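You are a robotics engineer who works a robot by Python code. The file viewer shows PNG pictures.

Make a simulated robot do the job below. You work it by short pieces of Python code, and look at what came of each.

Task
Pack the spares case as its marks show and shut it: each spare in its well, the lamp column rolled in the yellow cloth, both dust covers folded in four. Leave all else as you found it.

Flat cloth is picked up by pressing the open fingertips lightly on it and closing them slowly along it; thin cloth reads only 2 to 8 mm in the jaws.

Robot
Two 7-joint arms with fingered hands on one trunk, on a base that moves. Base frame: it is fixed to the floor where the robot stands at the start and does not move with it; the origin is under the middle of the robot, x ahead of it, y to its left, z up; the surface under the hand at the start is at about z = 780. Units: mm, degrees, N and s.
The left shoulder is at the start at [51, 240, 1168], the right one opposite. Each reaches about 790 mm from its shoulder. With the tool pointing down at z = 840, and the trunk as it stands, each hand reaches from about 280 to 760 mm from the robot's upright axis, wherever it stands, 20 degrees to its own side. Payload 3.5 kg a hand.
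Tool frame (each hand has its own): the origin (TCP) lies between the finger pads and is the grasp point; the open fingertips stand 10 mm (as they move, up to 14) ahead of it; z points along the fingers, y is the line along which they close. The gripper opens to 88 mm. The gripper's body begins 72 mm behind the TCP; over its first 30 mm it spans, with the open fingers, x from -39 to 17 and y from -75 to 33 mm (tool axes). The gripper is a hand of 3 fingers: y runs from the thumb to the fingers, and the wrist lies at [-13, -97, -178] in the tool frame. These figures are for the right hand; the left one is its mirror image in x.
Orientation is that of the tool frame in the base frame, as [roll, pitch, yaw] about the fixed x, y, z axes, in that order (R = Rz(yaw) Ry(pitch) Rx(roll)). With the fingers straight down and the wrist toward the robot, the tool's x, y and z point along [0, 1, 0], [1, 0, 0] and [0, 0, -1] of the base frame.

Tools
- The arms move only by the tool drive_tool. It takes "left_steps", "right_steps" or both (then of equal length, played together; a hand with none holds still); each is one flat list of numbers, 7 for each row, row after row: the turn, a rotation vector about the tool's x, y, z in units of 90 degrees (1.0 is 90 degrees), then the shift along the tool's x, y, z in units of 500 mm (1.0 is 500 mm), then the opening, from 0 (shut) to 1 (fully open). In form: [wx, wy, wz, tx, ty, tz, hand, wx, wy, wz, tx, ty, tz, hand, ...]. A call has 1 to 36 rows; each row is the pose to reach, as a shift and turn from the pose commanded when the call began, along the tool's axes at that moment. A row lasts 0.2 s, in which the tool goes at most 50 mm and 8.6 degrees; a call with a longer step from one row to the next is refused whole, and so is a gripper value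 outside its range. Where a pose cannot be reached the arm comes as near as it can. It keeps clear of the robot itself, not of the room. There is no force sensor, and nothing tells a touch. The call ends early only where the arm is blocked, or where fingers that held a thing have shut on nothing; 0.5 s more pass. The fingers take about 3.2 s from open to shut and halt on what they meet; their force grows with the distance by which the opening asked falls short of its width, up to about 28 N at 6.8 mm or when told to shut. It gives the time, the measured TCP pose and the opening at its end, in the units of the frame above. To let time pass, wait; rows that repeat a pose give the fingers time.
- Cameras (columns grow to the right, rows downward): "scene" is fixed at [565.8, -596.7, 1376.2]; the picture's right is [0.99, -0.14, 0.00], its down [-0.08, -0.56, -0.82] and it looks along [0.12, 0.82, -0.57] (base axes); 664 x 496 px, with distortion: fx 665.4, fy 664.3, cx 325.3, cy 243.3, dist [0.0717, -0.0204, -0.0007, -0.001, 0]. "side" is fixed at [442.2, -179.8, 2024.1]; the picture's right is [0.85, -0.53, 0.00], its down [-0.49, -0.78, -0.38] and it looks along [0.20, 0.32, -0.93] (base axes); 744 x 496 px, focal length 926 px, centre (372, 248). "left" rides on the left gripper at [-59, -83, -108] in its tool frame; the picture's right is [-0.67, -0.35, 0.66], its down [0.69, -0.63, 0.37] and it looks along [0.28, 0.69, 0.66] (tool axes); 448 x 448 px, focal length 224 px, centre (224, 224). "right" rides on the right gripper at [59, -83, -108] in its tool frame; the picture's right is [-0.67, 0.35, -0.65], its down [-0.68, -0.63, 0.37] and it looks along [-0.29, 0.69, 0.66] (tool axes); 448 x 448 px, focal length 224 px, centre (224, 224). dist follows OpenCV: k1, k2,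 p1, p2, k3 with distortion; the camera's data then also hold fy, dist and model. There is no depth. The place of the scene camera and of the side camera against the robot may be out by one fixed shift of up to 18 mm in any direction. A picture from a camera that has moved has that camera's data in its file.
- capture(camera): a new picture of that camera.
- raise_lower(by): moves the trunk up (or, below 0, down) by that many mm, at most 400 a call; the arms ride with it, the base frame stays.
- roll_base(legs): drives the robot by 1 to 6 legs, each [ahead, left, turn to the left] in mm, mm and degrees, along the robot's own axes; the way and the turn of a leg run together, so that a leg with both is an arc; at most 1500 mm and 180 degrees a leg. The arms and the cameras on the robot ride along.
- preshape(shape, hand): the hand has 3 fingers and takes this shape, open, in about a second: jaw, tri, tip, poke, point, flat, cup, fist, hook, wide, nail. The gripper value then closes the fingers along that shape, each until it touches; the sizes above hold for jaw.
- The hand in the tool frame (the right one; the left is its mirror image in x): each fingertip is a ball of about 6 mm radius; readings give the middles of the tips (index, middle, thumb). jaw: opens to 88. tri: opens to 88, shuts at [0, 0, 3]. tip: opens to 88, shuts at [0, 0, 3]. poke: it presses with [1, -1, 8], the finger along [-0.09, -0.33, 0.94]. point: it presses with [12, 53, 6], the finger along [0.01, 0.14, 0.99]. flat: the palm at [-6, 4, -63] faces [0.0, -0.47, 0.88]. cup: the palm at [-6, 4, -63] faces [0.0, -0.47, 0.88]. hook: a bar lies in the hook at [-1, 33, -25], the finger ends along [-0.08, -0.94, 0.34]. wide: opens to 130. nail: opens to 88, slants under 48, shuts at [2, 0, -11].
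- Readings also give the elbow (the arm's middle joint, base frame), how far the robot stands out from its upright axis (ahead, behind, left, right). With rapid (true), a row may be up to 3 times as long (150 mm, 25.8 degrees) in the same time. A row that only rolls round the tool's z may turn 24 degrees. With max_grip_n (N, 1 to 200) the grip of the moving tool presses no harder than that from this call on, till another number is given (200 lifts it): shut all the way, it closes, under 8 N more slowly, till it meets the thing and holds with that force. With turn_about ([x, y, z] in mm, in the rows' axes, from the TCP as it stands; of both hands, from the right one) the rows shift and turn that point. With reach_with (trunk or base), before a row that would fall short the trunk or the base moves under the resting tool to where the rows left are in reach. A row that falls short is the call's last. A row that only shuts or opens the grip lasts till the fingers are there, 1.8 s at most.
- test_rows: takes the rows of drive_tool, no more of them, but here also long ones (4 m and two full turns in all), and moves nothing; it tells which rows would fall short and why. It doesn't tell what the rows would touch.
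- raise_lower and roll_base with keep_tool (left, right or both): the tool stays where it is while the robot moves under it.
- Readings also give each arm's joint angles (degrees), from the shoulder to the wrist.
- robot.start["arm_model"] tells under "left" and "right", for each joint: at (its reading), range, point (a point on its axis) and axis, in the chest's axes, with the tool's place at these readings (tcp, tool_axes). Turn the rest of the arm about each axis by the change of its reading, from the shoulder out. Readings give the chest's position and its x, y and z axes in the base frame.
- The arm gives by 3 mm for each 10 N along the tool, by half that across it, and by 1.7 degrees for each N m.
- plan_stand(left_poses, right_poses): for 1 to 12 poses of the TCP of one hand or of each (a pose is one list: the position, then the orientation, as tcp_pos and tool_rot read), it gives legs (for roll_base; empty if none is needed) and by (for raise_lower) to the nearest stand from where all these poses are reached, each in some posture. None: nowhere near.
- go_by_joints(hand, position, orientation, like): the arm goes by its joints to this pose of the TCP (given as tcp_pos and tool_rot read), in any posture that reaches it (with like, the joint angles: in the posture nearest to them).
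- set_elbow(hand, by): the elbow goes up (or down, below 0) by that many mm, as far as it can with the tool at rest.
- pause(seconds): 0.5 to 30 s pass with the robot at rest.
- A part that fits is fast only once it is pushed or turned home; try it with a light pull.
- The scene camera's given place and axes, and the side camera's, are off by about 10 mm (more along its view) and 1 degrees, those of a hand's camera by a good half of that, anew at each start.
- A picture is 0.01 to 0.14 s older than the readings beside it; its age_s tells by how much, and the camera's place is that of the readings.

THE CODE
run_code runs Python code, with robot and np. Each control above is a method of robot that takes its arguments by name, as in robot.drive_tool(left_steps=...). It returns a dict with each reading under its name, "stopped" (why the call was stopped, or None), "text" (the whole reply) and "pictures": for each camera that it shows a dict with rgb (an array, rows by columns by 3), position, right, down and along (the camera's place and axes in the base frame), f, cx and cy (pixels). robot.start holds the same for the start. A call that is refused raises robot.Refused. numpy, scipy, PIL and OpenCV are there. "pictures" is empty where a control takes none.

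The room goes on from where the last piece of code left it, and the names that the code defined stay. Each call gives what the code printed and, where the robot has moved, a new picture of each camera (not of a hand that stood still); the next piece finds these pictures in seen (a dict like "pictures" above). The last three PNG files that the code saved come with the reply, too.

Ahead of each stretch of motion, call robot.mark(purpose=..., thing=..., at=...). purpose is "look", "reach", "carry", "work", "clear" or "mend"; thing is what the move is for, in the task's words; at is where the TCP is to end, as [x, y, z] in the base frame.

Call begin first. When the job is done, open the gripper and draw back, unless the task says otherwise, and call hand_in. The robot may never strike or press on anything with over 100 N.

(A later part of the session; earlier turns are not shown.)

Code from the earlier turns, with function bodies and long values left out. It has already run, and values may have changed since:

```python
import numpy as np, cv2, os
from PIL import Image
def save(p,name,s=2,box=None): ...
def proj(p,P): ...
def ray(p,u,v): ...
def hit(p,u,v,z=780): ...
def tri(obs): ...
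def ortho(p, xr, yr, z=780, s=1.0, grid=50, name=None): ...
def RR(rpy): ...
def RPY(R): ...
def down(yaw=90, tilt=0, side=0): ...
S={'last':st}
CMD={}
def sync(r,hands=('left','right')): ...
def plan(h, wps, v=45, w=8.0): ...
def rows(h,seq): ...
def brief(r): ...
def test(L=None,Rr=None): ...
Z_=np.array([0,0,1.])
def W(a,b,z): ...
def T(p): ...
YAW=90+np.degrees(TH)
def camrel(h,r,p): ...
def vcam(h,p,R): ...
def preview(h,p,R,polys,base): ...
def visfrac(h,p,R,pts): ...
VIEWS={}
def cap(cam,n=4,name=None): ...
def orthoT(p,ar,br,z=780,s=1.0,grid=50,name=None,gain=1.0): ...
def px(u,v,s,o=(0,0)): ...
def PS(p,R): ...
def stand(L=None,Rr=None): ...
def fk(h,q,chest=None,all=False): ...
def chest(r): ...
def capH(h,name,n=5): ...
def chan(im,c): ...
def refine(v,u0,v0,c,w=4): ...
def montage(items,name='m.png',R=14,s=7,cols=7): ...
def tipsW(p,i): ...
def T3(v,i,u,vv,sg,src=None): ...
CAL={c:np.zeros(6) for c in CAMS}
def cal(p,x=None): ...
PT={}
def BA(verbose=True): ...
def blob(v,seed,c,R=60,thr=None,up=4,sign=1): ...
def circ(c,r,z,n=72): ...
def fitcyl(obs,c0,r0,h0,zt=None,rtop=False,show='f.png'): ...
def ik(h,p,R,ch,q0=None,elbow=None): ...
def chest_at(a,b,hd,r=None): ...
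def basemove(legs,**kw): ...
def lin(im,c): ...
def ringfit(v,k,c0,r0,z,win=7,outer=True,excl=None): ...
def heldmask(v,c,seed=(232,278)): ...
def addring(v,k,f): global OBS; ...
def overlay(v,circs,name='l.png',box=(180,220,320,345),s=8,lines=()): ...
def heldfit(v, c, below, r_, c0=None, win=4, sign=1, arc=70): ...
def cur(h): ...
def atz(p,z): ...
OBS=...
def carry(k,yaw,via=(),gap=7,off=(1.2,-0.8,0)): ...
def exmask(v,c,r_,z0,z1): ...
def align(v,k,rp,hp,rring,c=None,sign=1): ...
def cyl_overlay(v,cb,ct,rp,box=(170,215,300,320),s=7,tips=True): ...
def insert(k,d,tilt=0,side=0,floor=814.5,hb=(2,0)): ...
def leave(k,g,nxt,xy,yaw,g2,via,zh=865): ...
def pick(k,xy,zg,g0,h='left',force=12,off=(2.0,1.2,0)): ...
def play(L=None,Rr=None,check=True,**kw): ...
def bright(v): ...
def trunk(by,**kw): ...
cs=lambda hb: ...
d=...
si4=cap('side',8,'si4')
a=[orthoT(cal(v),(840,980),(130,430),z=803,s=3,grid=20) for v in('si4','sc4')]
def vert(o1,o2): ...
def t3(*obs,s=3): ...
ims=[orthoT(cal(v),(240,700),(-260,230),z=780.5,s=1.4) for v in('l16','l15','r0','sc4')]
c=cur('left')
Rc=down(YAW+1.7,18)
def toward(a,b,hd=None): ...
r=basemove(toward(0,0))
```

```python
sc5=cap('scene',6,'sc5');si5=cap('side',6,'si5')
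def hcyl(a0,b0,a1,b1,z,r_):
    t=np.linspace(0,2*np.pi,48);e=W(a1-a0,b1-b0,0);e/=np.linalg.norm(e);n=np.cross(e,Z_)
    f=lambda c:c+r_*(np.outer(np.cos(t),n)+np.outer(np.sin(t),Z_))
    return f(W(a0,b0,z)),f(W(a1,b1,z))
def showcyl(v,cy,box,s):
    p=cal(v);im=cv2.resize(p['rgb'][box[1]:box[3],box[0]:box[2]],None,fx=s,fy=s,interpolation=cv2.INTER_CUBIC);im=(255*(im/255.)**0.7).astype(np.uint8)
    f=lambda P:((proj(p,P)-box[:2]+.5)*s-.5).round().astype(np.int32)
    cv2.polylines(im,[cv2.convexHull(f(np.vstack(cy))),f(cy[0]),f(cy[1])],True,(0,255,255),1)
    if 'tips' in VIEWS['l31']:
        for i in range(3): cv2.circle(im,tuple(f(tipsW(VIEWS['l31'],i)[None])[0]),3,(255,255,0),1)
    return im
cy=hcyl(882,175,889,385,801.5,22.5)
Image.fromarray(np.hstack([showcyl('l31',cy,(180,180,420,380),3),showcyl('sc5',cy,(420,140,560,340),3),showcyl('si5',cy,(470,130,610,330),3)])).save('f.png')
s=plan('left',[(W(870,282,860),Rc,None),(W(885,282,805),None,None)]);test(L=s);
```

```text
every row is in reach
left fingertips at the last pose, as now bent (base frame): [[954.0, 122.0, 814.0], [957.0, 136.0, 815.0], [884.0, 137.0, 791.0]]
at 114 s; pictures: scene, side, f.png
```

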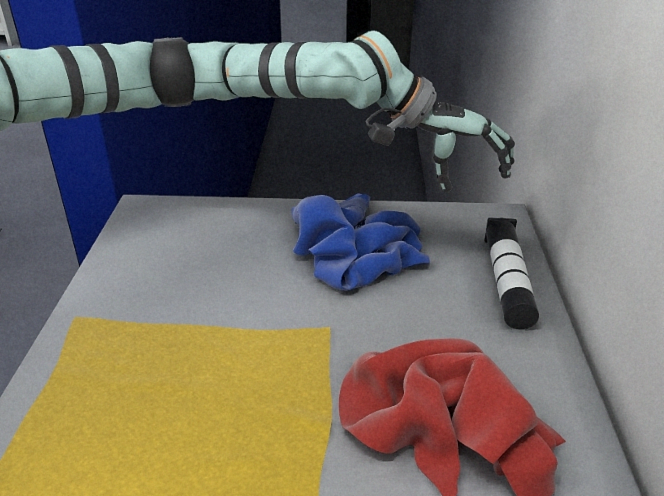

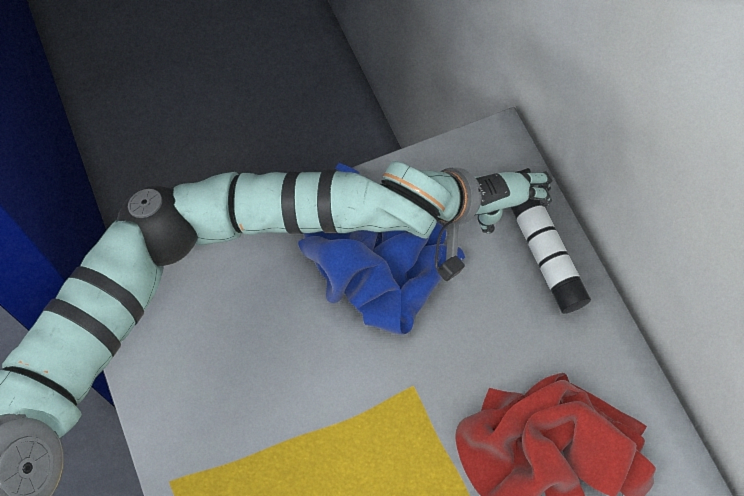

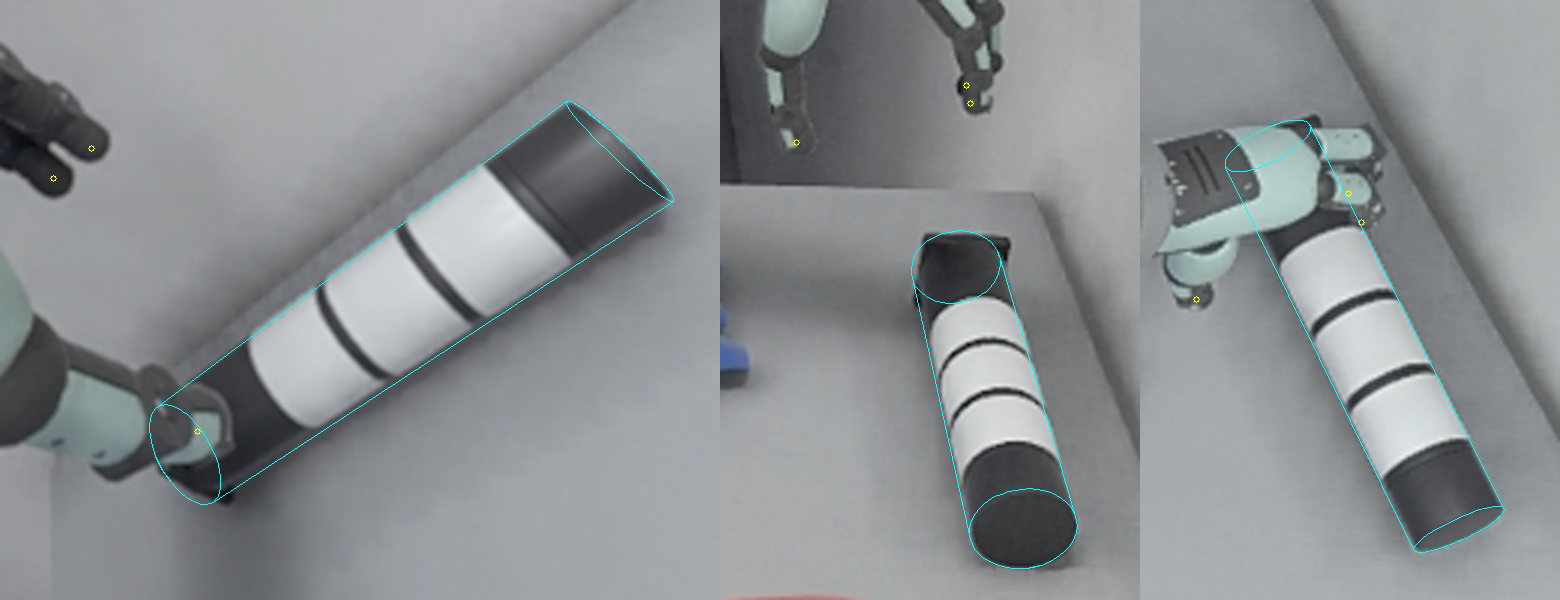

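```python
r=play(L=plan('left',[(W(872,281,865),Rc,0.72),(W(884,281,825),None,None,25),(W(886.5,281,804),None,None,14),(None,None,0)]),max_grip_n=25)
print(r['left_fingertips'],T(np.array(r['left_tcp_pos'])));capH('left','l32')
```

```text
t=117.5 stop=None
 left: [921.3, 129.8, 804.1] [161.7, -0.2, 82.2] w=32.2 el=[494.0, 208.0, 992.0] q=[61.5, 53.2, -28.7, 31.3, 59.3, -33.1, 21.7]
 right: [-57.1, -581.2, 966.9] [-176.8, 31.7, 31.1] w=87.9 el=[-312.0, -396.0, 1139.0] q=[-66.6, 72.3, 78.3, 144.1, 88.4, -106.3, 77.5]
 base=[6.7, 2.1, -30.9] chest=[41.3, -16.0, 1087.1] trunk=[-168.0, 287.0]
[[-3.5, 20.4, 2.9], [10.0, 22.1, 4.1], [0.1, -29.9, 3.5]] [887.24 280.08 804.1 ]
at 118 s; pictures: scene, left, side
```

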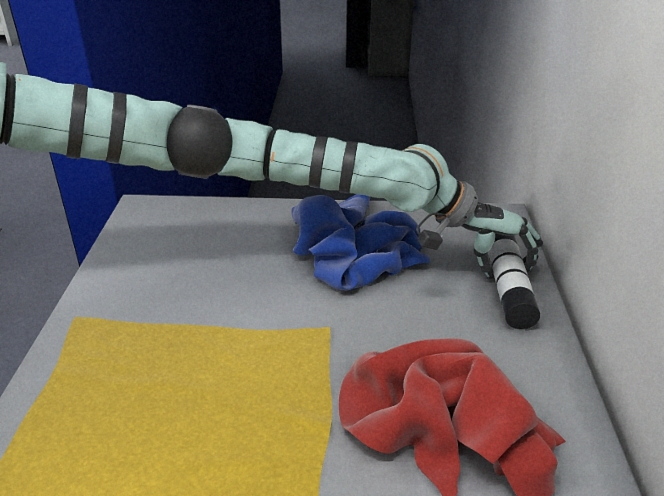

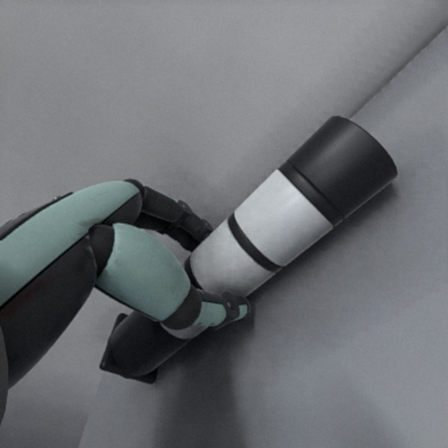

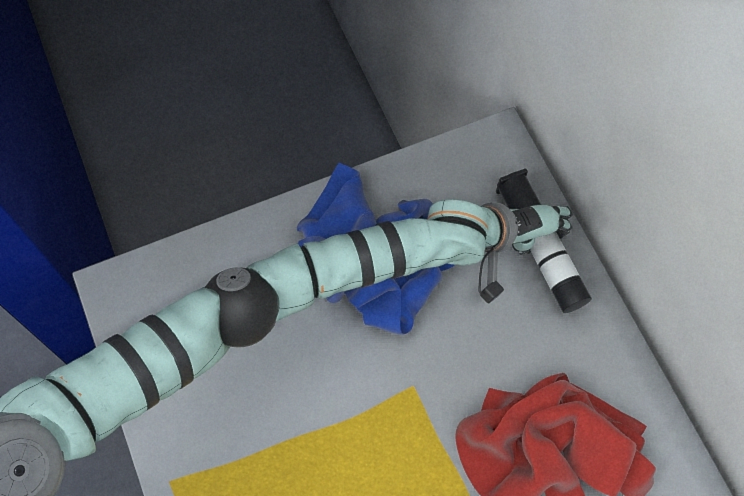

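```python
robot.mark(purpose='carry',thing='lamp column',at=list(W(420,15,807)))
r=play(L=plan('left',[(W(882,280,830),None,0,14),(W(850,270,895),None,0,30),(W(740,210,905),None,0,40),(W(560,90,885),down(YAW,18),0,40)]))
capH('left','l33');print(r['left_fingertips'])
```

```text
t=121.0 stop=None
 left: [566.8, -4.5, 885.8] [162.0, 0.0, 80.7] w=31.9 el=[442.0, 313.0, 964.0] q=[36.7, 64.6, -28.3, 139.4, 58.5, -122.1, 120.4]
 right: [-57.3, -581.9, 966.5] [-176.8, 31.7, 31.1] w=87.9 el=[-311.0, -397.0, 1139.0] q=[-66.6, 72.5, 78.4, 144.0, 88.5, -106.3, 77.6]
 base=[6.7, 2.1, -30.9] chest=[40.5, -16.4, 1086.6] trunk=[-168.0, 287.0]
[[-4.0, 20.0, 2.2], [10.0, 22.1, 4.1], [1.2, -30.1, 3.1]]
at 121 s; pictures: scene, left, side
```

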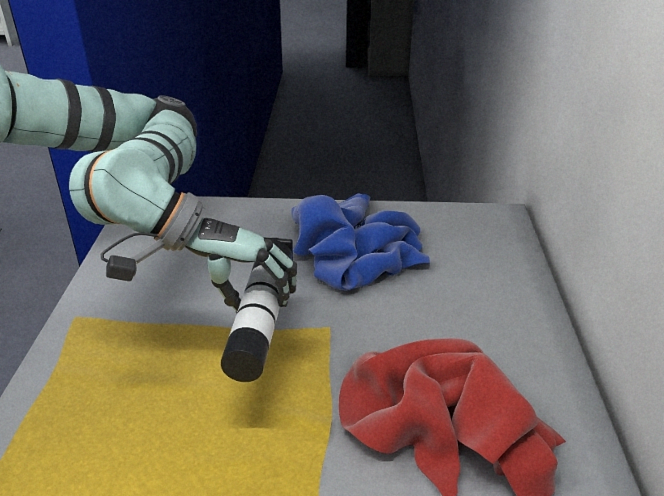

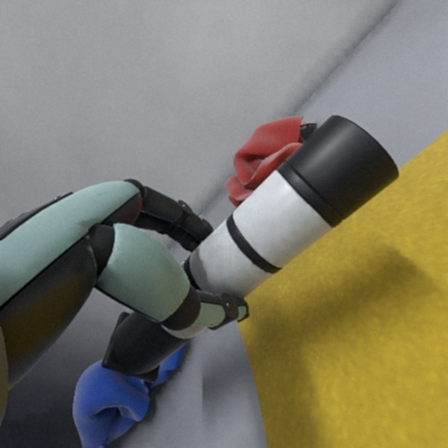

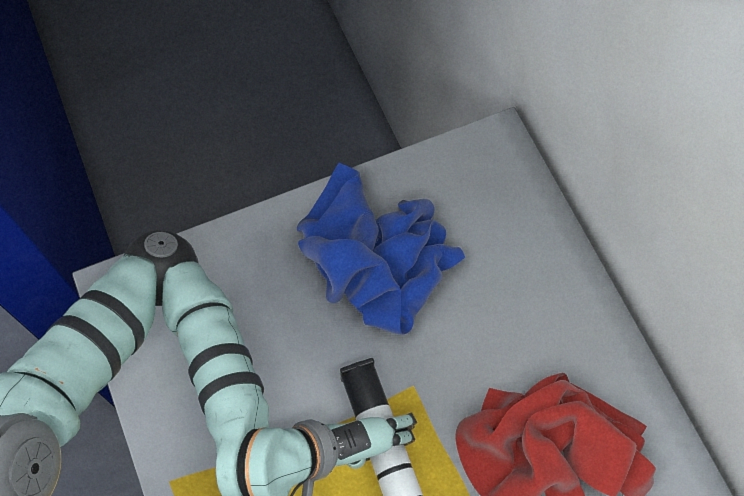

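```python
r=trunk(80,keep_tool='left')
lg=toward(-25,-12);r=basemove([[lg[0][0],lg[0][1],-9.5-r['robot x, y, heading'][2]]],keep_tool='left')
print(T(np.r_[r['robot x, y, heading'][:2],0]),T(np.array(r['left_elbow'])),T(np.array(r['right_tcp_pos'])))
```

```text
t=123.0 stop=None
 left: [567.1, -5.1, 884.3] [162.2, 0.0, 80.6] w=31.9 el=[406.0, 319.0, 1025.0] q=[30.7, 59.1, -42.5, 125.6, 36.5, -103.0, 115.0]
 right: [-56.8, -581.6, 1046.4] [-176.6, 31.7, 31.2] w=87.9 el=[-313.0, -415.1, 1212.0] q=[-61.0, 80.5, 68.0, 139.8, 89.3, -111.9, 81.7]
 base=[6.7, 2.1, -30.9] chest=[14.0, -0.3, 1171.2] trunk=[-248.0, 207.0]
[[0.8521, -0.5104, -0.1161], [0.5139, 0.8578, 0.0004], [0.0994, -0.06, 0.9932]] [520.0, 260.0, 550.0, 590.0] None
t=126.9 stop=None
 left: [567.2, -9.7, 885.3] [161.8, -0.1, 80.0] w=31.9 el=[323.0, 299.0, 1015.0] q=[52.5, 37.6, -54.5, 101.8, 32.6, -86.3, 95.7]
 right: [125.1, -582.3, 1046.5] [-176.6, 31.7, 52.0] w=87.9 el=[-174.0, -517.0, 1212.0] q=[-61.0, 80.3, 68.1, 139.9, 89.3, -111.9, 81.5]
 base=[-23.6, -13.7, -9.9] chest=[-15.0, -13.9, 1171.2] trunk=[-248.0, 207.0]
[-21.02 -17.41   0.  ] [ 269.22  348.21 1015.  ] [ 219.49 -553.67 1046.5 ]
at 127 s; pictures: scene, right, left, side
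```

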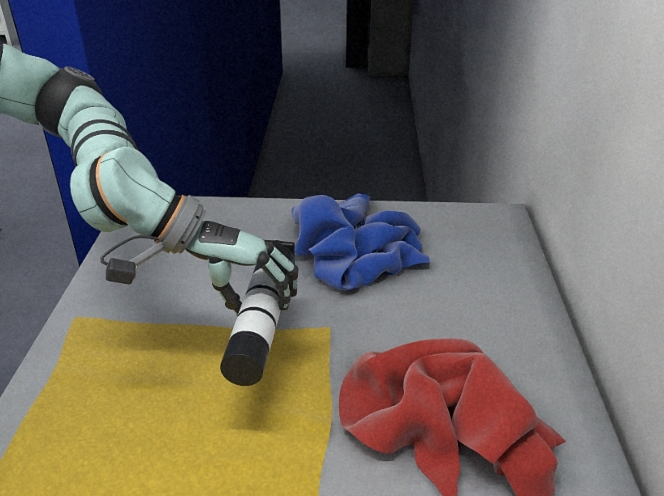

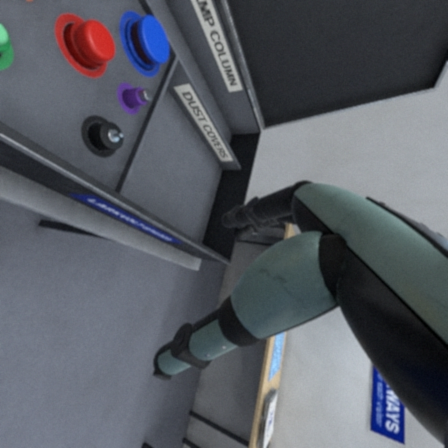

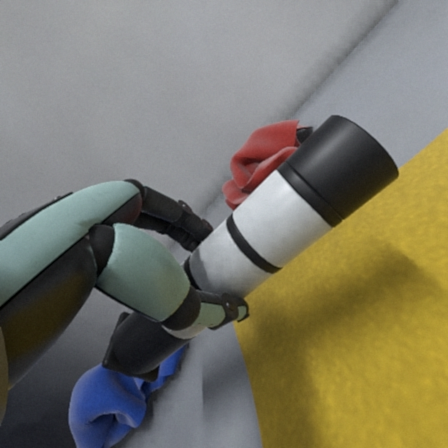

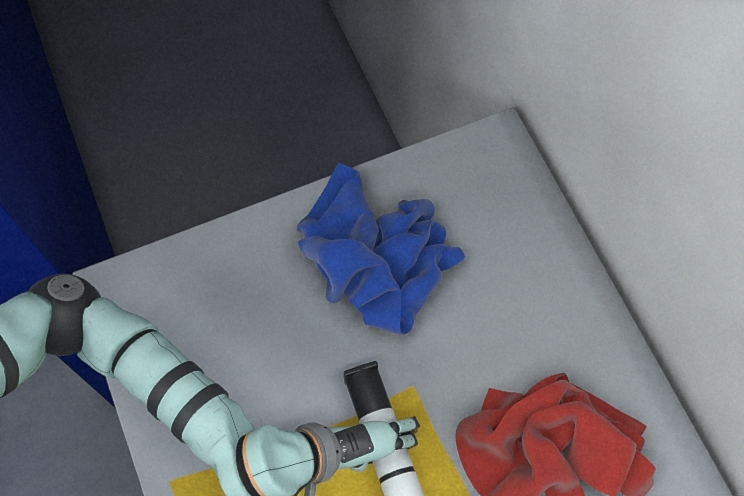

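```python
sc6=cap('scene',6,'sc6');si6=cap('side',6,'si6');R5=capH('right','r5');L34=capH('left','l34')
for k in('red','blue','purple','black'):
    f=ringfit('r5',k,PT['w'+k],{'red':28.6,'blue':37.7,'purple':19.3,'black':24.5}[k],838.5,win=4);print(k,T(f[0]),f[1:],T(PT['w'+k]))
tc=T(L34['tcp']);print(tc)
def colmodel(ac,bc,z,yaw,pitch=0):
    d=np.tan(np.radians(yaw));c=hcyl(ac+d*105,bc-105,ac-d*105,bc+105,z,22.5);return c[0]-[0,0,105*np.tan(np.radians(pitch))],c[1]+[0,0,105*np.tan(np.radians(pitch))]
cy=colmodel(tc[0]-1.5,tc[1],tc[2]-2.6,0)
Image.fromarray(np.hstack([showcyl('l34',cy,(90,100,420,400),2),showcyl('sc6',cy,(190,210,330,410),3),showcyl('si6',cy,(310,296,450,496),3)])).save('f.png')
```

```text
red [ 432.64 -514.82  838.5 ] (np.float64(29.125708210583092), np.float64(0.7416666666666667)) [ 431.81 -513.99  838.9 ]
blue [ 516.01 -570.56  838.5 ] (np.float64(38.22719647411284), np.float64(0.6416666666666667)) [ 514.25 -569.38  838.85]
purple [ 432.56 -585.14  838.5 ] (np.float64(19.54738713537364), np.float64(0.7083333333333334)) [ 431.25 -583.51  838.62]
black [ 356.99 -572.5   838.5 ] (np.float64(24.590604657311314), np.float64(0.75)) [ 356.22 -570.56  839.9 ]
[561.02  84.05 885.3 ]
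at 127 s; pictures: f.png
```

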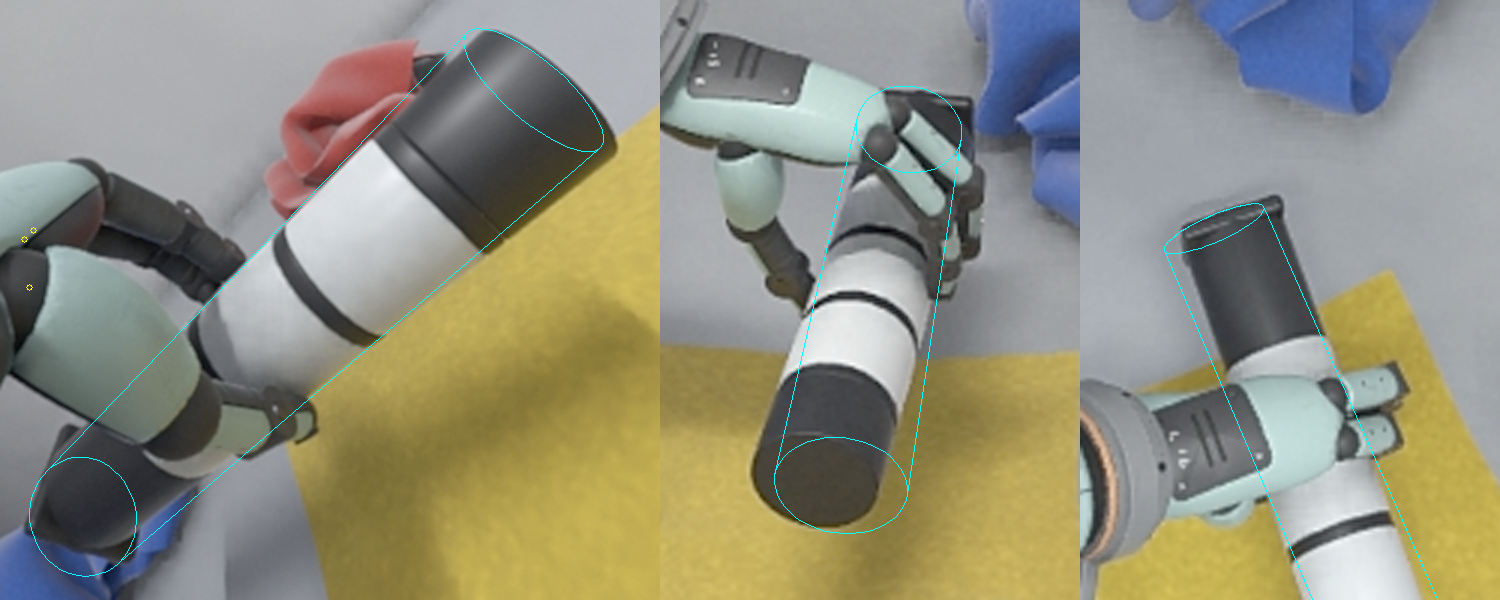

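```python
Rl=down(YAW+3.5,18)
sL=plan('left',[(W(440,25,850),Rl,0,25),(W(422,15,820),None,0,12),(W(422,15,806),None,0,7)])
sR=plan('right',[(W(290,-360,1000),down(YAW+10,0,-10),0.6),(W(305,-180,885),down(YAW+50),0.45)])
print(len(sL),len(sR))
r=play(L=sL,Rr=sR);print(T(np.array(r['left_tcp_pos'])),T(np.array(r['left_elbow'])),T(np.array(r['right_elbow'])))
R6=capH('right','r6');capH('left','l35');save(R6,'r.png',3)
```

```text
12 12
Traceback (most recent call last):
  File "code61", line 6, in <module>
    r=play(L=sL,Rr=sR);print(T(np.array(r['left_tcp_pos'])),T(np.array(r['left_elbow'])),T(np.array(r['right_elbow'])))
  File "code37", line 11, in play
    if 'every row is in reach' not in t: raise RuntimeError(t)
                                         ^^^^^^^^^^^^^^^^^^^^^
RuntimeError: right hand would fall short: row 2, 3, 4, 5, 6, 7, 8, 9, 10, 11, 12 (row 2: joint 1, 4 at its end (1 is at the shoulder); short by 18.0 mm and 4.0 degrees; another posture of the arm reaches the last pose; with reach_with the robot looks for a place from which the rows are in reach)
left fingertips at the last pose, as now bent (base frame): [[438.0, -60.0, 810.0], [441.0, -46.0, 810.0], [391.0, -50.0, 794.0]]
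right fingertips at the last pose, as now bent (base frame): [[305.0, -192.0, 883.0], [315.0, -202.0, 882.0], [233.0, -260.0, 884.0]]
at 127 s; pictures: scene, side
```

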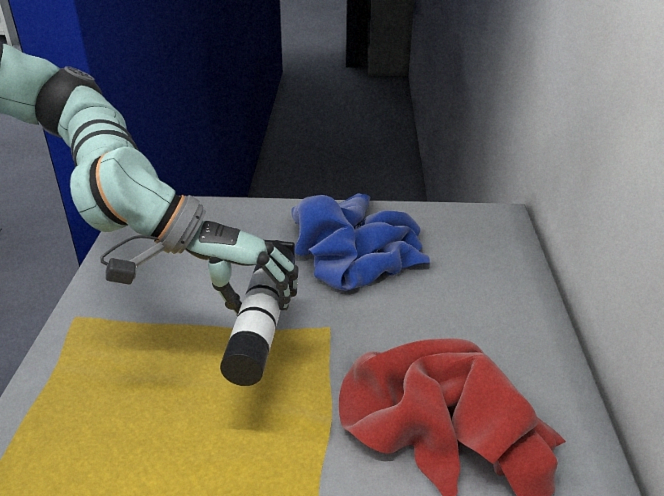

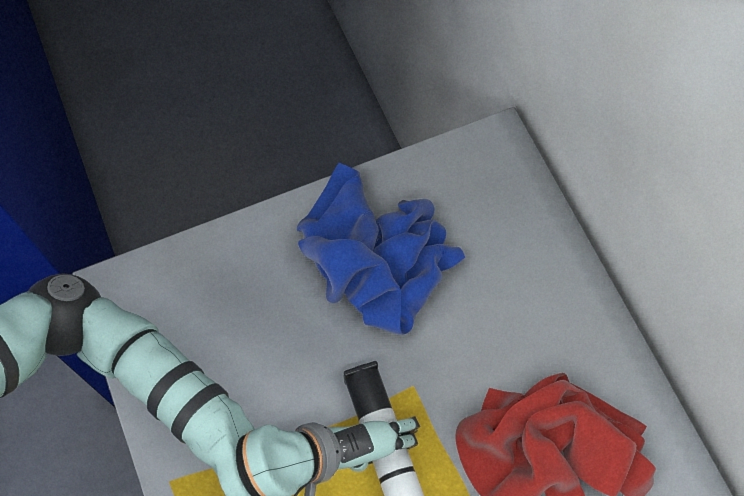

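```python
def ok(L=None,Rr=None):
    n=max(len(s) for s in(L,Rr) if s);f=lambda s:(s+[s[-1]]*(n-len(s)))
    idx=list(range(n)) if n<=36 else sorted(set(np.linspace(0,n-1,36).round().astype(int)))
    t=robot.test_rows(**{h+'_steps':rows(h,[f(s)[i] for i in idx]) for h,s in(('left',L),('right',Rr)) if s})['text']
    return True if 'every row is in reach' in t else ' | '.join(l[:230] for l in t.split('\n') if 'short' in l)
for wp in ([(W(330,-540,1020),down(YAW-10,0,-18),0.8),(W(400,-400,980),down(YAW+20),0.6),(W(370,-250,920),down(YAW+45),0.45),(W(310,-180,875),down(YAW+55),0.45)],
           [(W(380,-520,1010),down(YAW,0,-10),0.8),(W(420,-340,960),down(YAW+30),0.6),(W(315,-180,875),down(YAW+55),0.45)]):
    sR=plan('right',wp);res=ok(L=sL,Rr=sR);print(len(sR),res)
    if res is True:break
```

```text
16 right hand would fall short: row 16 (row 16: joint 1, 2 at its end (1 is at the shoulder); short by 11.0 mm and 1.0 degrees; another posture of the arm reaches the last pose; with reach_with the robot looks for a place from which 
15 right hand would fall short: row 15 (row 15: joint 1, 2 at its end (1 is at the shoulder); short by 12.0 mm and 1.0 degrees; another posture of the arm reaches the last pose; with reach_with the robot looks for a place from which
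at 127 s; pictures: scene, side
```

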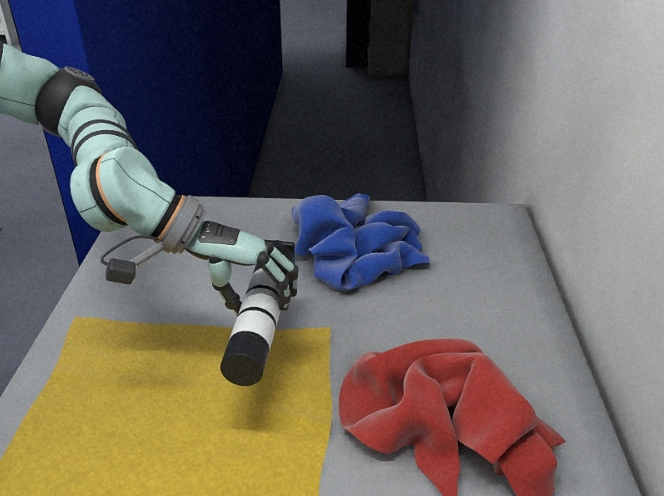

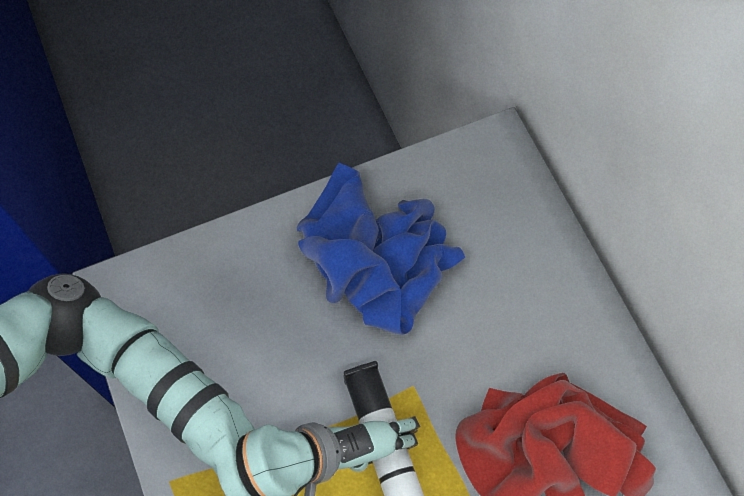

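```python
ch=chest(S['last']);q0=np.array(S['last']['right_joint angles'])
for tgt,Rg in((W(330,-200,930),down(YAW+45)),(W(380,-250,980),down(YAW+35))):
    q,e,pts=ik('right',tgt,Rg,ch,q0=[20,25,-20,130,55,-125,70]);print(q.round(),e,T(pts[3]).round())
    for t in np.linspace(0,1,9):
        p,R,pts=fk('right',q0+(q-q0)*t,ch,True);print('  ',T(p).round(),'el',T(pts[3]).round())
```

```text
[  15.   32.   -4.  141.   92. -122.   41.] 0.0028610876336078546 [ 101. -411.  918.]
   [ 218. -554. 1048.] el [ -86. -540. 1211.]
   [ 206. -550. 1020.] el [ -98. -538. 1171.]
   [ 206. -534.  987.] el [-100. -533. 1125.]
   [ 216. -504.  954.] el [ -90. -525. 1077.]
   [ 237. -462.  927.] el [ -69. -512. 1031.]
   [ 263. -408.  909.] el [ -37. -495.  990.]
   [ 291. -344.  903.] el [   4. -472.  956.]
   [ 315. -274.  911.] el [  51. -444.  931.]
   [ 330. -200.  930.] el [ 101. -411.  918.]
[  24.   42.    2.  134.  100. -122.   50.] 0.00018368522112284218 [ 143. -450.  964.]
   [ 218. -554. 1048.] el [ -86. -540. 1211.]
   [ 216. -550. 1028.] el [ -92. -540. 1172.]
   [ 224. -536. 1004.] el [ -87. -539. 1130.]
   [ 242. -511.  981.] el [ -71. -535. 1087.]
   [ 268. -476.  962.] el [ -43. -527. 1047.]
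   [ 299. -431.  952.] el [  -6. -515. 1012.]
   [ 331. -376.  951.] el [  39. -498.  986.]
   [ 359. -315.  961.] el [  90. -477.  969.]
   [ 380. -250.  980.] el [ 143. -450.  964.]
at 127 s; pictures: none, as the robot has not moved
```

```python
def joints(h,p,R,like):
    r=robot.go_by_joints(hand=h,position=[float(x) for x in p],orientation=[float(x) for x in RPY(R)],like=[float(x) for x in like]);S['last']=r;sync(r,[h]);brief(r)
    if r['stopped']:print(r['text'])
    return r
robot.mark(purpose='reach',thing='yellow cloth',at=list(W(310,-130,790)))
r=joints('right',tgt,Rg,q)
sR=plan('right',[(W(315,-170,870),down(YAW+55),0.45,14)])
robot.mark(purpose='carry',thing='lamp column',at=list(W(422,15,806)))
r=play(L=sL,Rr=sR);print(T(np.array(r['left_tcp_pos'])),T(np.array(r['left_elbow'])),T(np.array(r['right_elbow'])))
R6=capH('right','r6');capH('left','l35');save(R6,'r.png',3)
```

```text
t=129.4 stop=None
 left: [567.3, -9.3, 885.2] [161.8, -0.1, 80.0] w=31.6 el=[322.0, 299.0, 1014.0] q=[52.3, 37.5, -54.4, 102.0, 32.6, -86.5, 95.7]
 right: [333.8, -308.0, 980.0] [179.9, -0.1, 115.6] w=87.9 el=[56.0, -495.0, 995.0] q=[23.6, 50.8, -1.7, 134.5, 98.0, -110.7, 48.6]
 base=[-23.6, -13.7, -9.9] chest=[-14.0, -13.5, 1171.4] trunk=[-248.0, 207.0]
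t=133.0 stop=None
 left: [418.6, -53.3, 806.4] [161.8, 0.1, 84.0] w=31.6 el=[252.0, 262.0, 929.0] q=[37.1, 23.9, -65.0, 110.9, 17.3, -108.6, 114.6]
 right: [282.6, -220.5, 869.8] [-180.0, 0.2, 135.3] w=39.8 el=[-0.0, -420.0, 914.0] q=[9.1, 33.6, -14.6, 137.1, 80.0, -104.3, 22.4]
 base=[-23.6, -13.7, -9.9] chest=[-14.7, -13.2, 1171.2] trunk=[-248.0, 207.0]
[421.66  16.52 806.4 ] [205.3 300.  929. ] [  69.32 -414.24  914.  ]
at 133 s; pictures: scene, right, left, side, r.png
```

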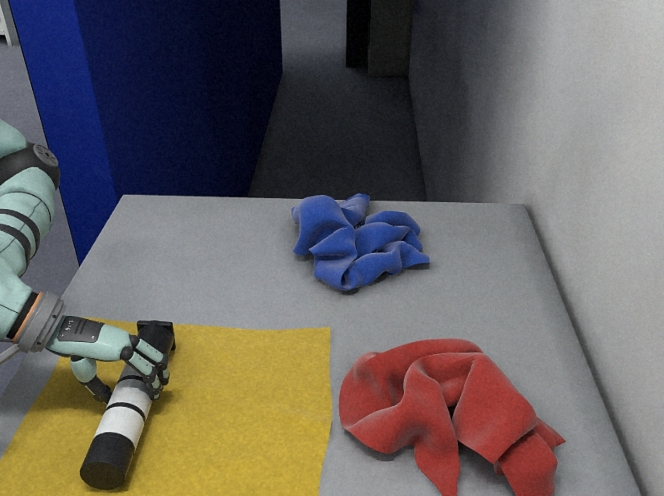

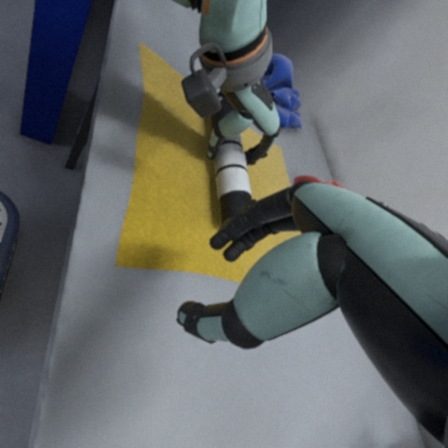

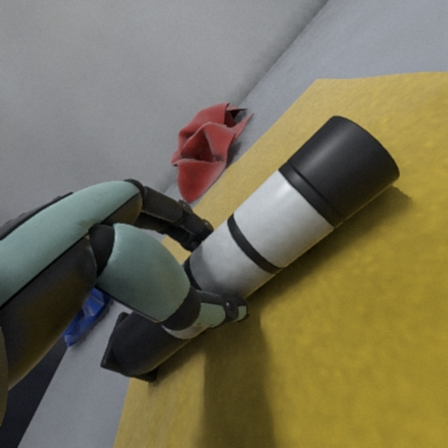

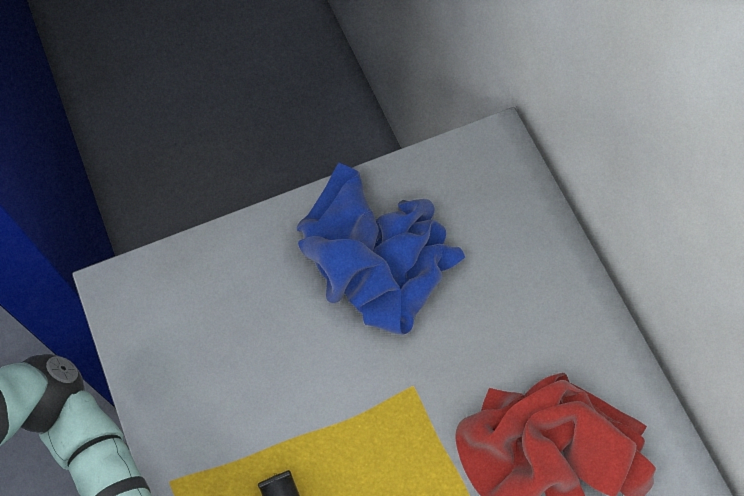

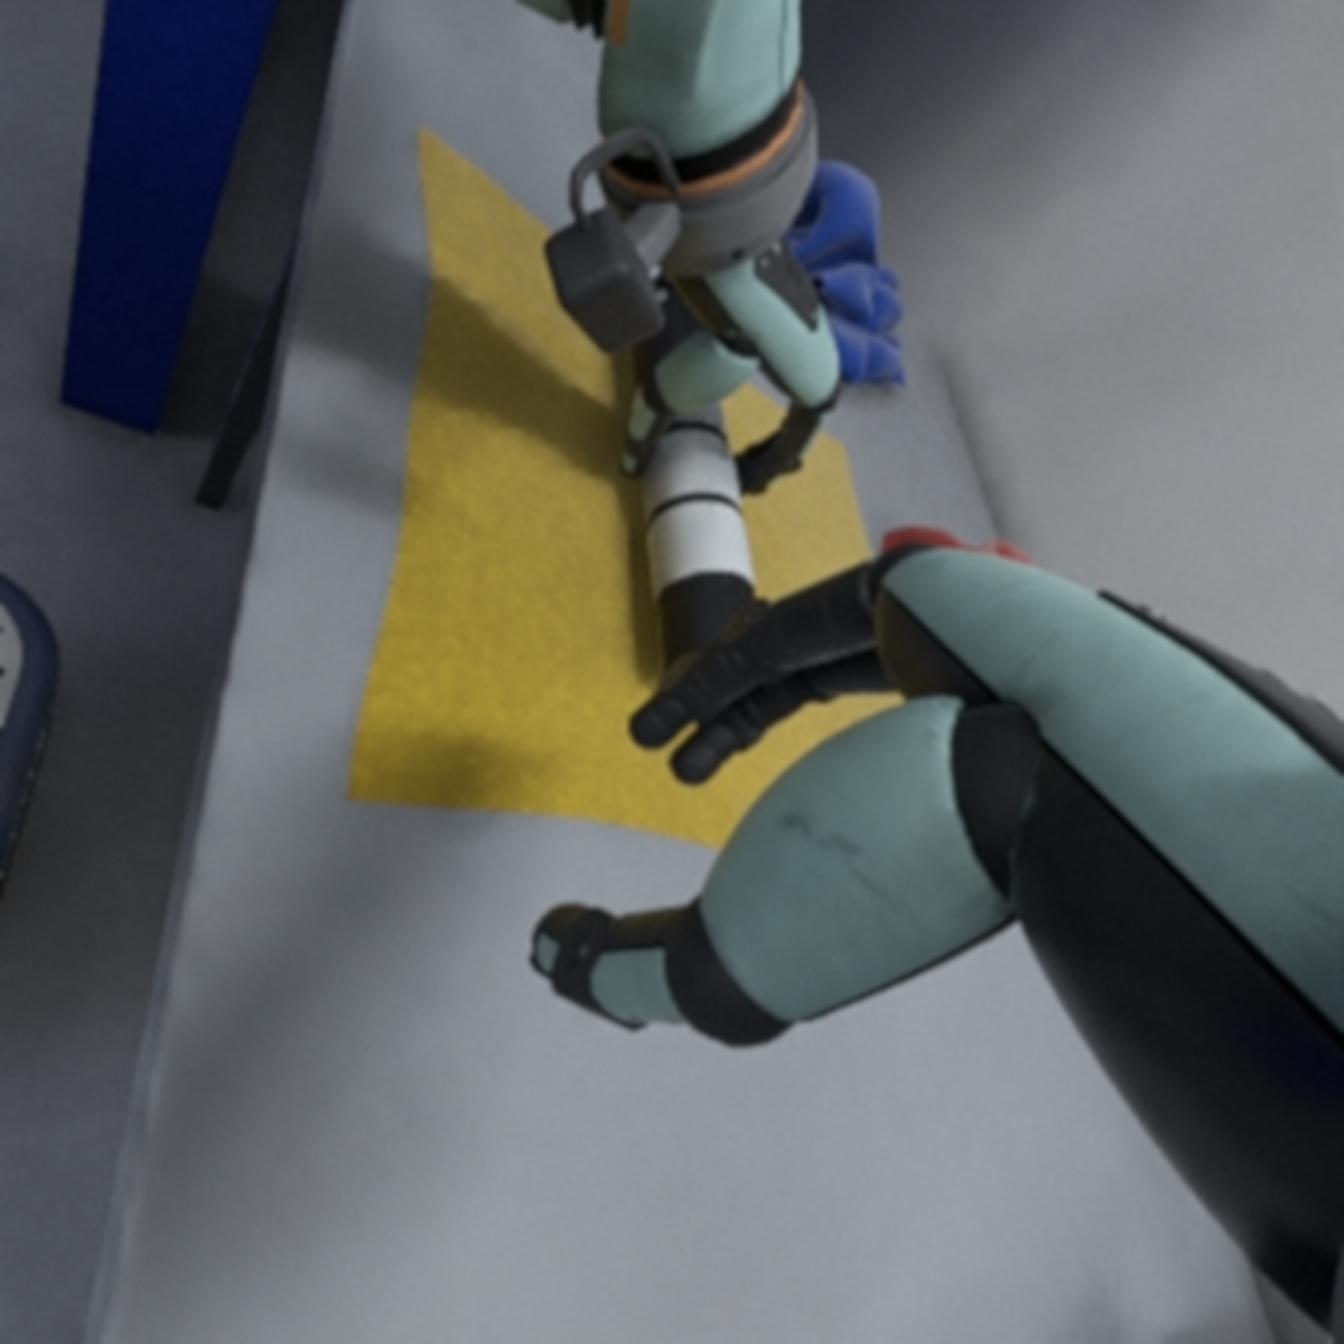

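```python
OBS+=[('yNL','r6',*refine('r6',*px(419,125,3),'y',3),.7),('yFL','r6',*px(841,443,3),1.0)]
for k in('red','blue','purple','black'):
    addring('r5',k,ringfit('r5',k,PT['w'+k],{'red':28.6,'blue':37.7,'purple':19.3,'black':24.5}[k],838.5,win=4))
T3('r6',0,*px(651,727,3),.8);T3('r6',1,*px(692,763,3),.8)
BA(False);print(CAL,S['zt'])
NR=hit(cal('r6'),*refine('r6',*px(348,799,3),'y',3),780.3);print('NR',T(NR),'NL',T(PT['yNL']))
print('partition',T(hit(cal('r6'),*px(62,402,3),0)),T(hit(cal('r6'),*px(155,433,3),0)),'leg',T(hit(cal('r6'),*px(207,505,3),0)))
print('table edge',T(hit(cal('r6'),*px(225,690,3),779)),T(hit(cal('r6'),*px(115,1330,3),779)))
orthoT(cal('r6'),(240,520),(-220,230),z=780.3,s=2.5,name='o.png');
```

```text
{'scene': array([ 2.19,  9.34, -2.26,  0.22, -0.97, -0.6 ]), 'side': array([-7.97, -4.65, 21.56, -0.05,  0.17,  0.18]), 'left': array([ 4.83, -2.33, -2.24, -0.35,  0.3 ,  0.09]), 'right': array([ 4.2 , -4.49,  6.64, -0.45,  0.86, -0.63])} 778.8904345107057
NR [ 287.23 -147.8   780.3 ] NL [290.72 173.3  780.28]
partition [136.72 539.49   0.  ] [233.88 542.01   0.  ] leg [308.32 452.68  -0.  ]
table edge [ 253.97 -121.41  779.  ] [ 254.84 -252.24  779.  ]
at 133 s; pictures: o.png
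```

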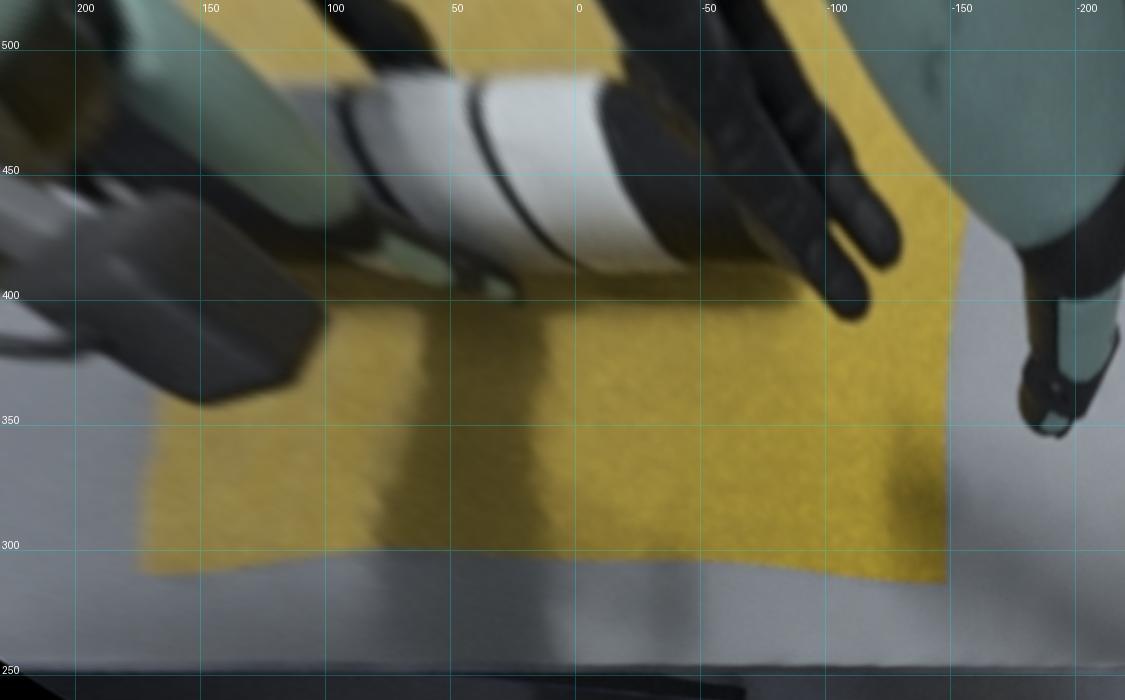

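```python
robot.mark(purpose='clear',thing='lamp column',at=list(W(410,25,860)))
play(L=plan('left',[(None,None,0.68),(W(412,17,848),None,0.68,25)]),quiet=True)
robot.mark(purpose='reach',thing='yellow cloth',at=list(W(317,141,789)))
RL,RRt=down(YAW-55),down(YAW+55)
sL=plan('left',[(W(345,120,850),down(YAW-40,4),0.45),(W(317,140.7,812),RL,0.45,25)])
sR=plan('right',[(W(313,-115.7,812),RRt,0.45,10)])
r=play(L=sL,Rr=sR,quiet=True)
def resync():
    for h in('left','right'): CMD[h][0]=np.array(S['last'][h+'_tcp_pos'],float)
resync()
r=play(L=plan('left',[(W(317,140.7,797),None,None,15),(W(317,140.7,788),None,None,5)]),Rr=plan('right',[(W(313,-115.7,797),None,None,15),(W(313,-115.7,788),None,None,5)]))
def rep():
    r=S['last']
    for h in('left','right'):
        p=np.array(r[h+'_tcp_pos']);R=RR(r[h+'_tool_rot'])
        print(h,'tcp',T(p).round(1),'cmd',T(CMD[h][0]).round(1),'w',r[h+'_grip_width'],'tips',T(p+np.array(r[h+'_fingertips'])@R.T).round(0).tolist(),'elbow',T(np.array(r[h+'_elbow'])).round())
rep()
def both(n=3,s=2,g=0.75,tag=None):
    S['k']=S.get('k',100)+1;k=S['k'];l=capH('left',f'l{k}',n);r_=capH('right',f'r{k}',n)
    im=np.hstack([l['rgb'],r_['rgb']]);save((255*(im/255.)**g).astype(np.uint8),'lr.png',s);print('views',k);return k
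both()
```

```text
t=139.1 stop=None
 left: [335.8, 86.4, 790.0] [179.7, 0.0, 25.4] w=39.5 el=[259.0, 439.0, 1084.0] q=[44.1, 69.6, -76.9, 128.8, 41.9, -42.0, 44.8]
 right: [289.1, -165.6, 789.8] [-179.9, 0.1, 135.4] w=39.8 el=[-19.0, -362.0, 885.0] q=[4.6, 22.9, -25.6, 126.1, 59.0, -91.8, 10.6]
 base=[-23.6, -13.7, -9.9] chest=[-15.7, -12.0, 1171.9] trunk=[-248.0, 207.0]
left tcp [316.9 140.6 790. ] cmd [317.  140.7 788. ] w 39.5 tips [[328.0, 117.0, 787.0], [340.0, 125.0, 788.0], [303.0, 162.0, 788.0]] elbow [ 183.  476. 1084.]
right tcp [ 312.5 -115.6  789.8] cmd [ 313.  -115.7  788. ] w 39.8 tips [[324.0, -92.0, 785.0], [335.0, -99.0, 787.0], [297.0, -137.0, 788.0]] elbow [  41. -360.  885.]
views 101
at 139 s; pictures: scene, right, left, side, lr.png
```

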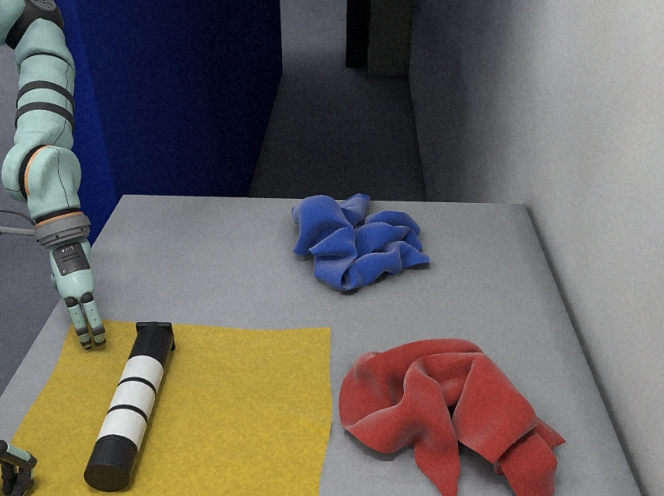

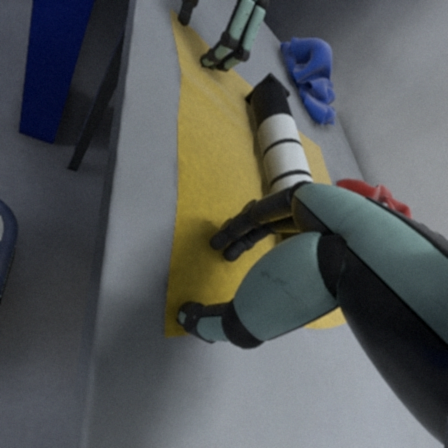

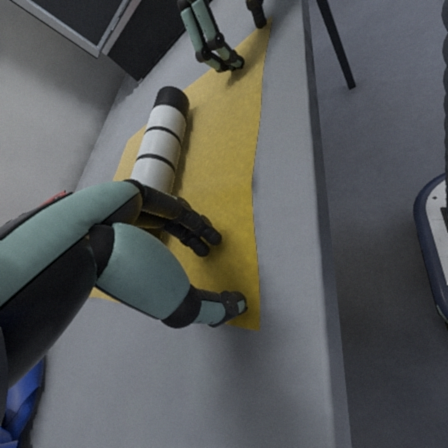

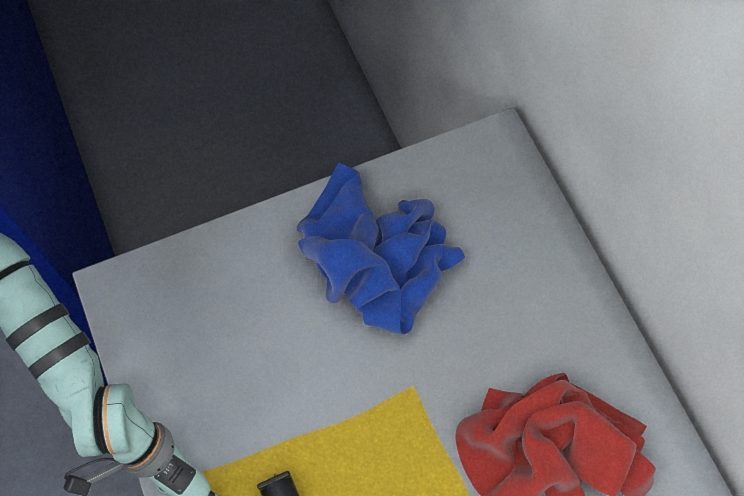

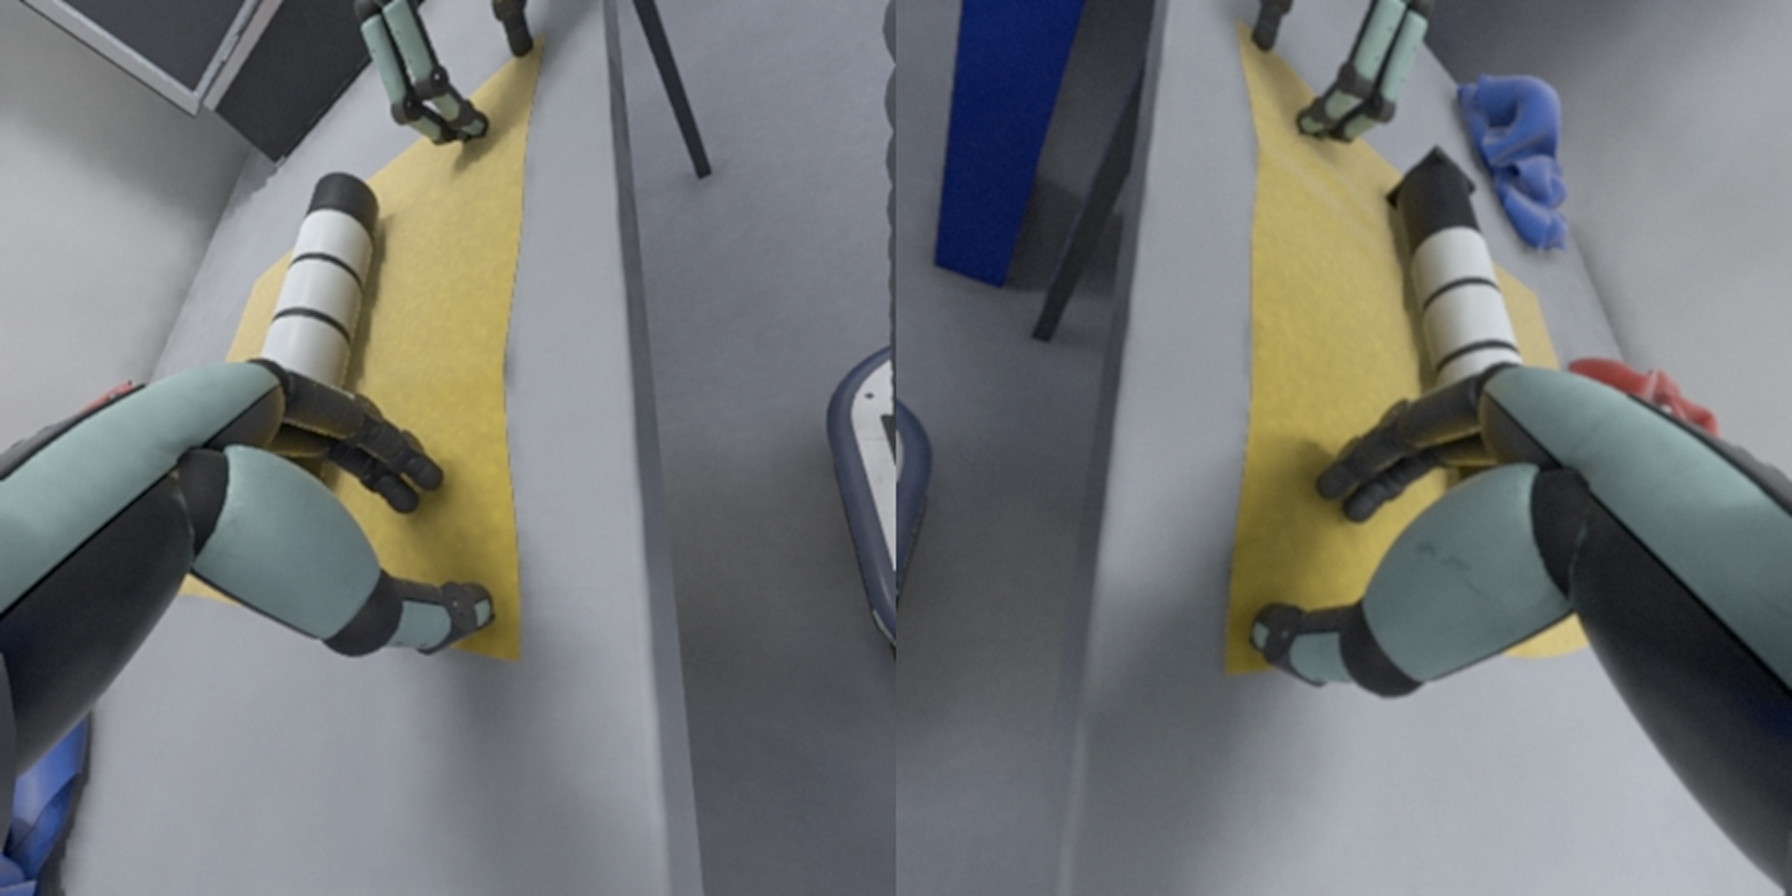

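```python
def elbow(h,by):
    r=robot.set_elbow(hand=h,by=float(by));S['last']=r;brief(r);print(T(np.array(r[h+'_elbow'])).round(),r['stopped']);return r
r=elbow('left',-170);rep()
```

```text
t=140.7 stop=None
 left: [335.7, 85.9, 790.0] [179.8, 0.1, 25.4] w=40.6 el=[104.0, 377.0, 913.0] q=[2.4, 35.0, -20.6, 127.0, 66.9, -83.5, 6.6]
 right: [288.7, -166.1, 789.6] [-179.9, 0.1, 135.4] w=40.3 el=[-18.0, -363.0, 884.0] q=[4.7, 22.9, -25.6, 126.2, 59.2, -92.1, 10.8]
 base=[-23.6, -13.6, -9.9] chest=[-16.2, -12.4, 1170.9] trunk=[-248.0, 207.0]
[ 40. 389. 913.] None
left tcp [316.9 140.1 790. ] cmd [317.  140.7 788. ] w 40.6 tips [[327.0, 116.0, 787.0], [340.0, 125.0, 788.0], [301.0, 163.0, 788.0]] elbow [ 40. 389. 913.]
right tcp [ 312.2 -116.2  789.6] cmd [ 313.  -115.7  788. ] w 40.3 tips [[323.0, -93.0, 787.0], [334.0, -100.0, 786.0], [297.0, -138.0, 788.0]] elbow [  42. -361.  884.]
at 141 s; pictures: scene, side
```

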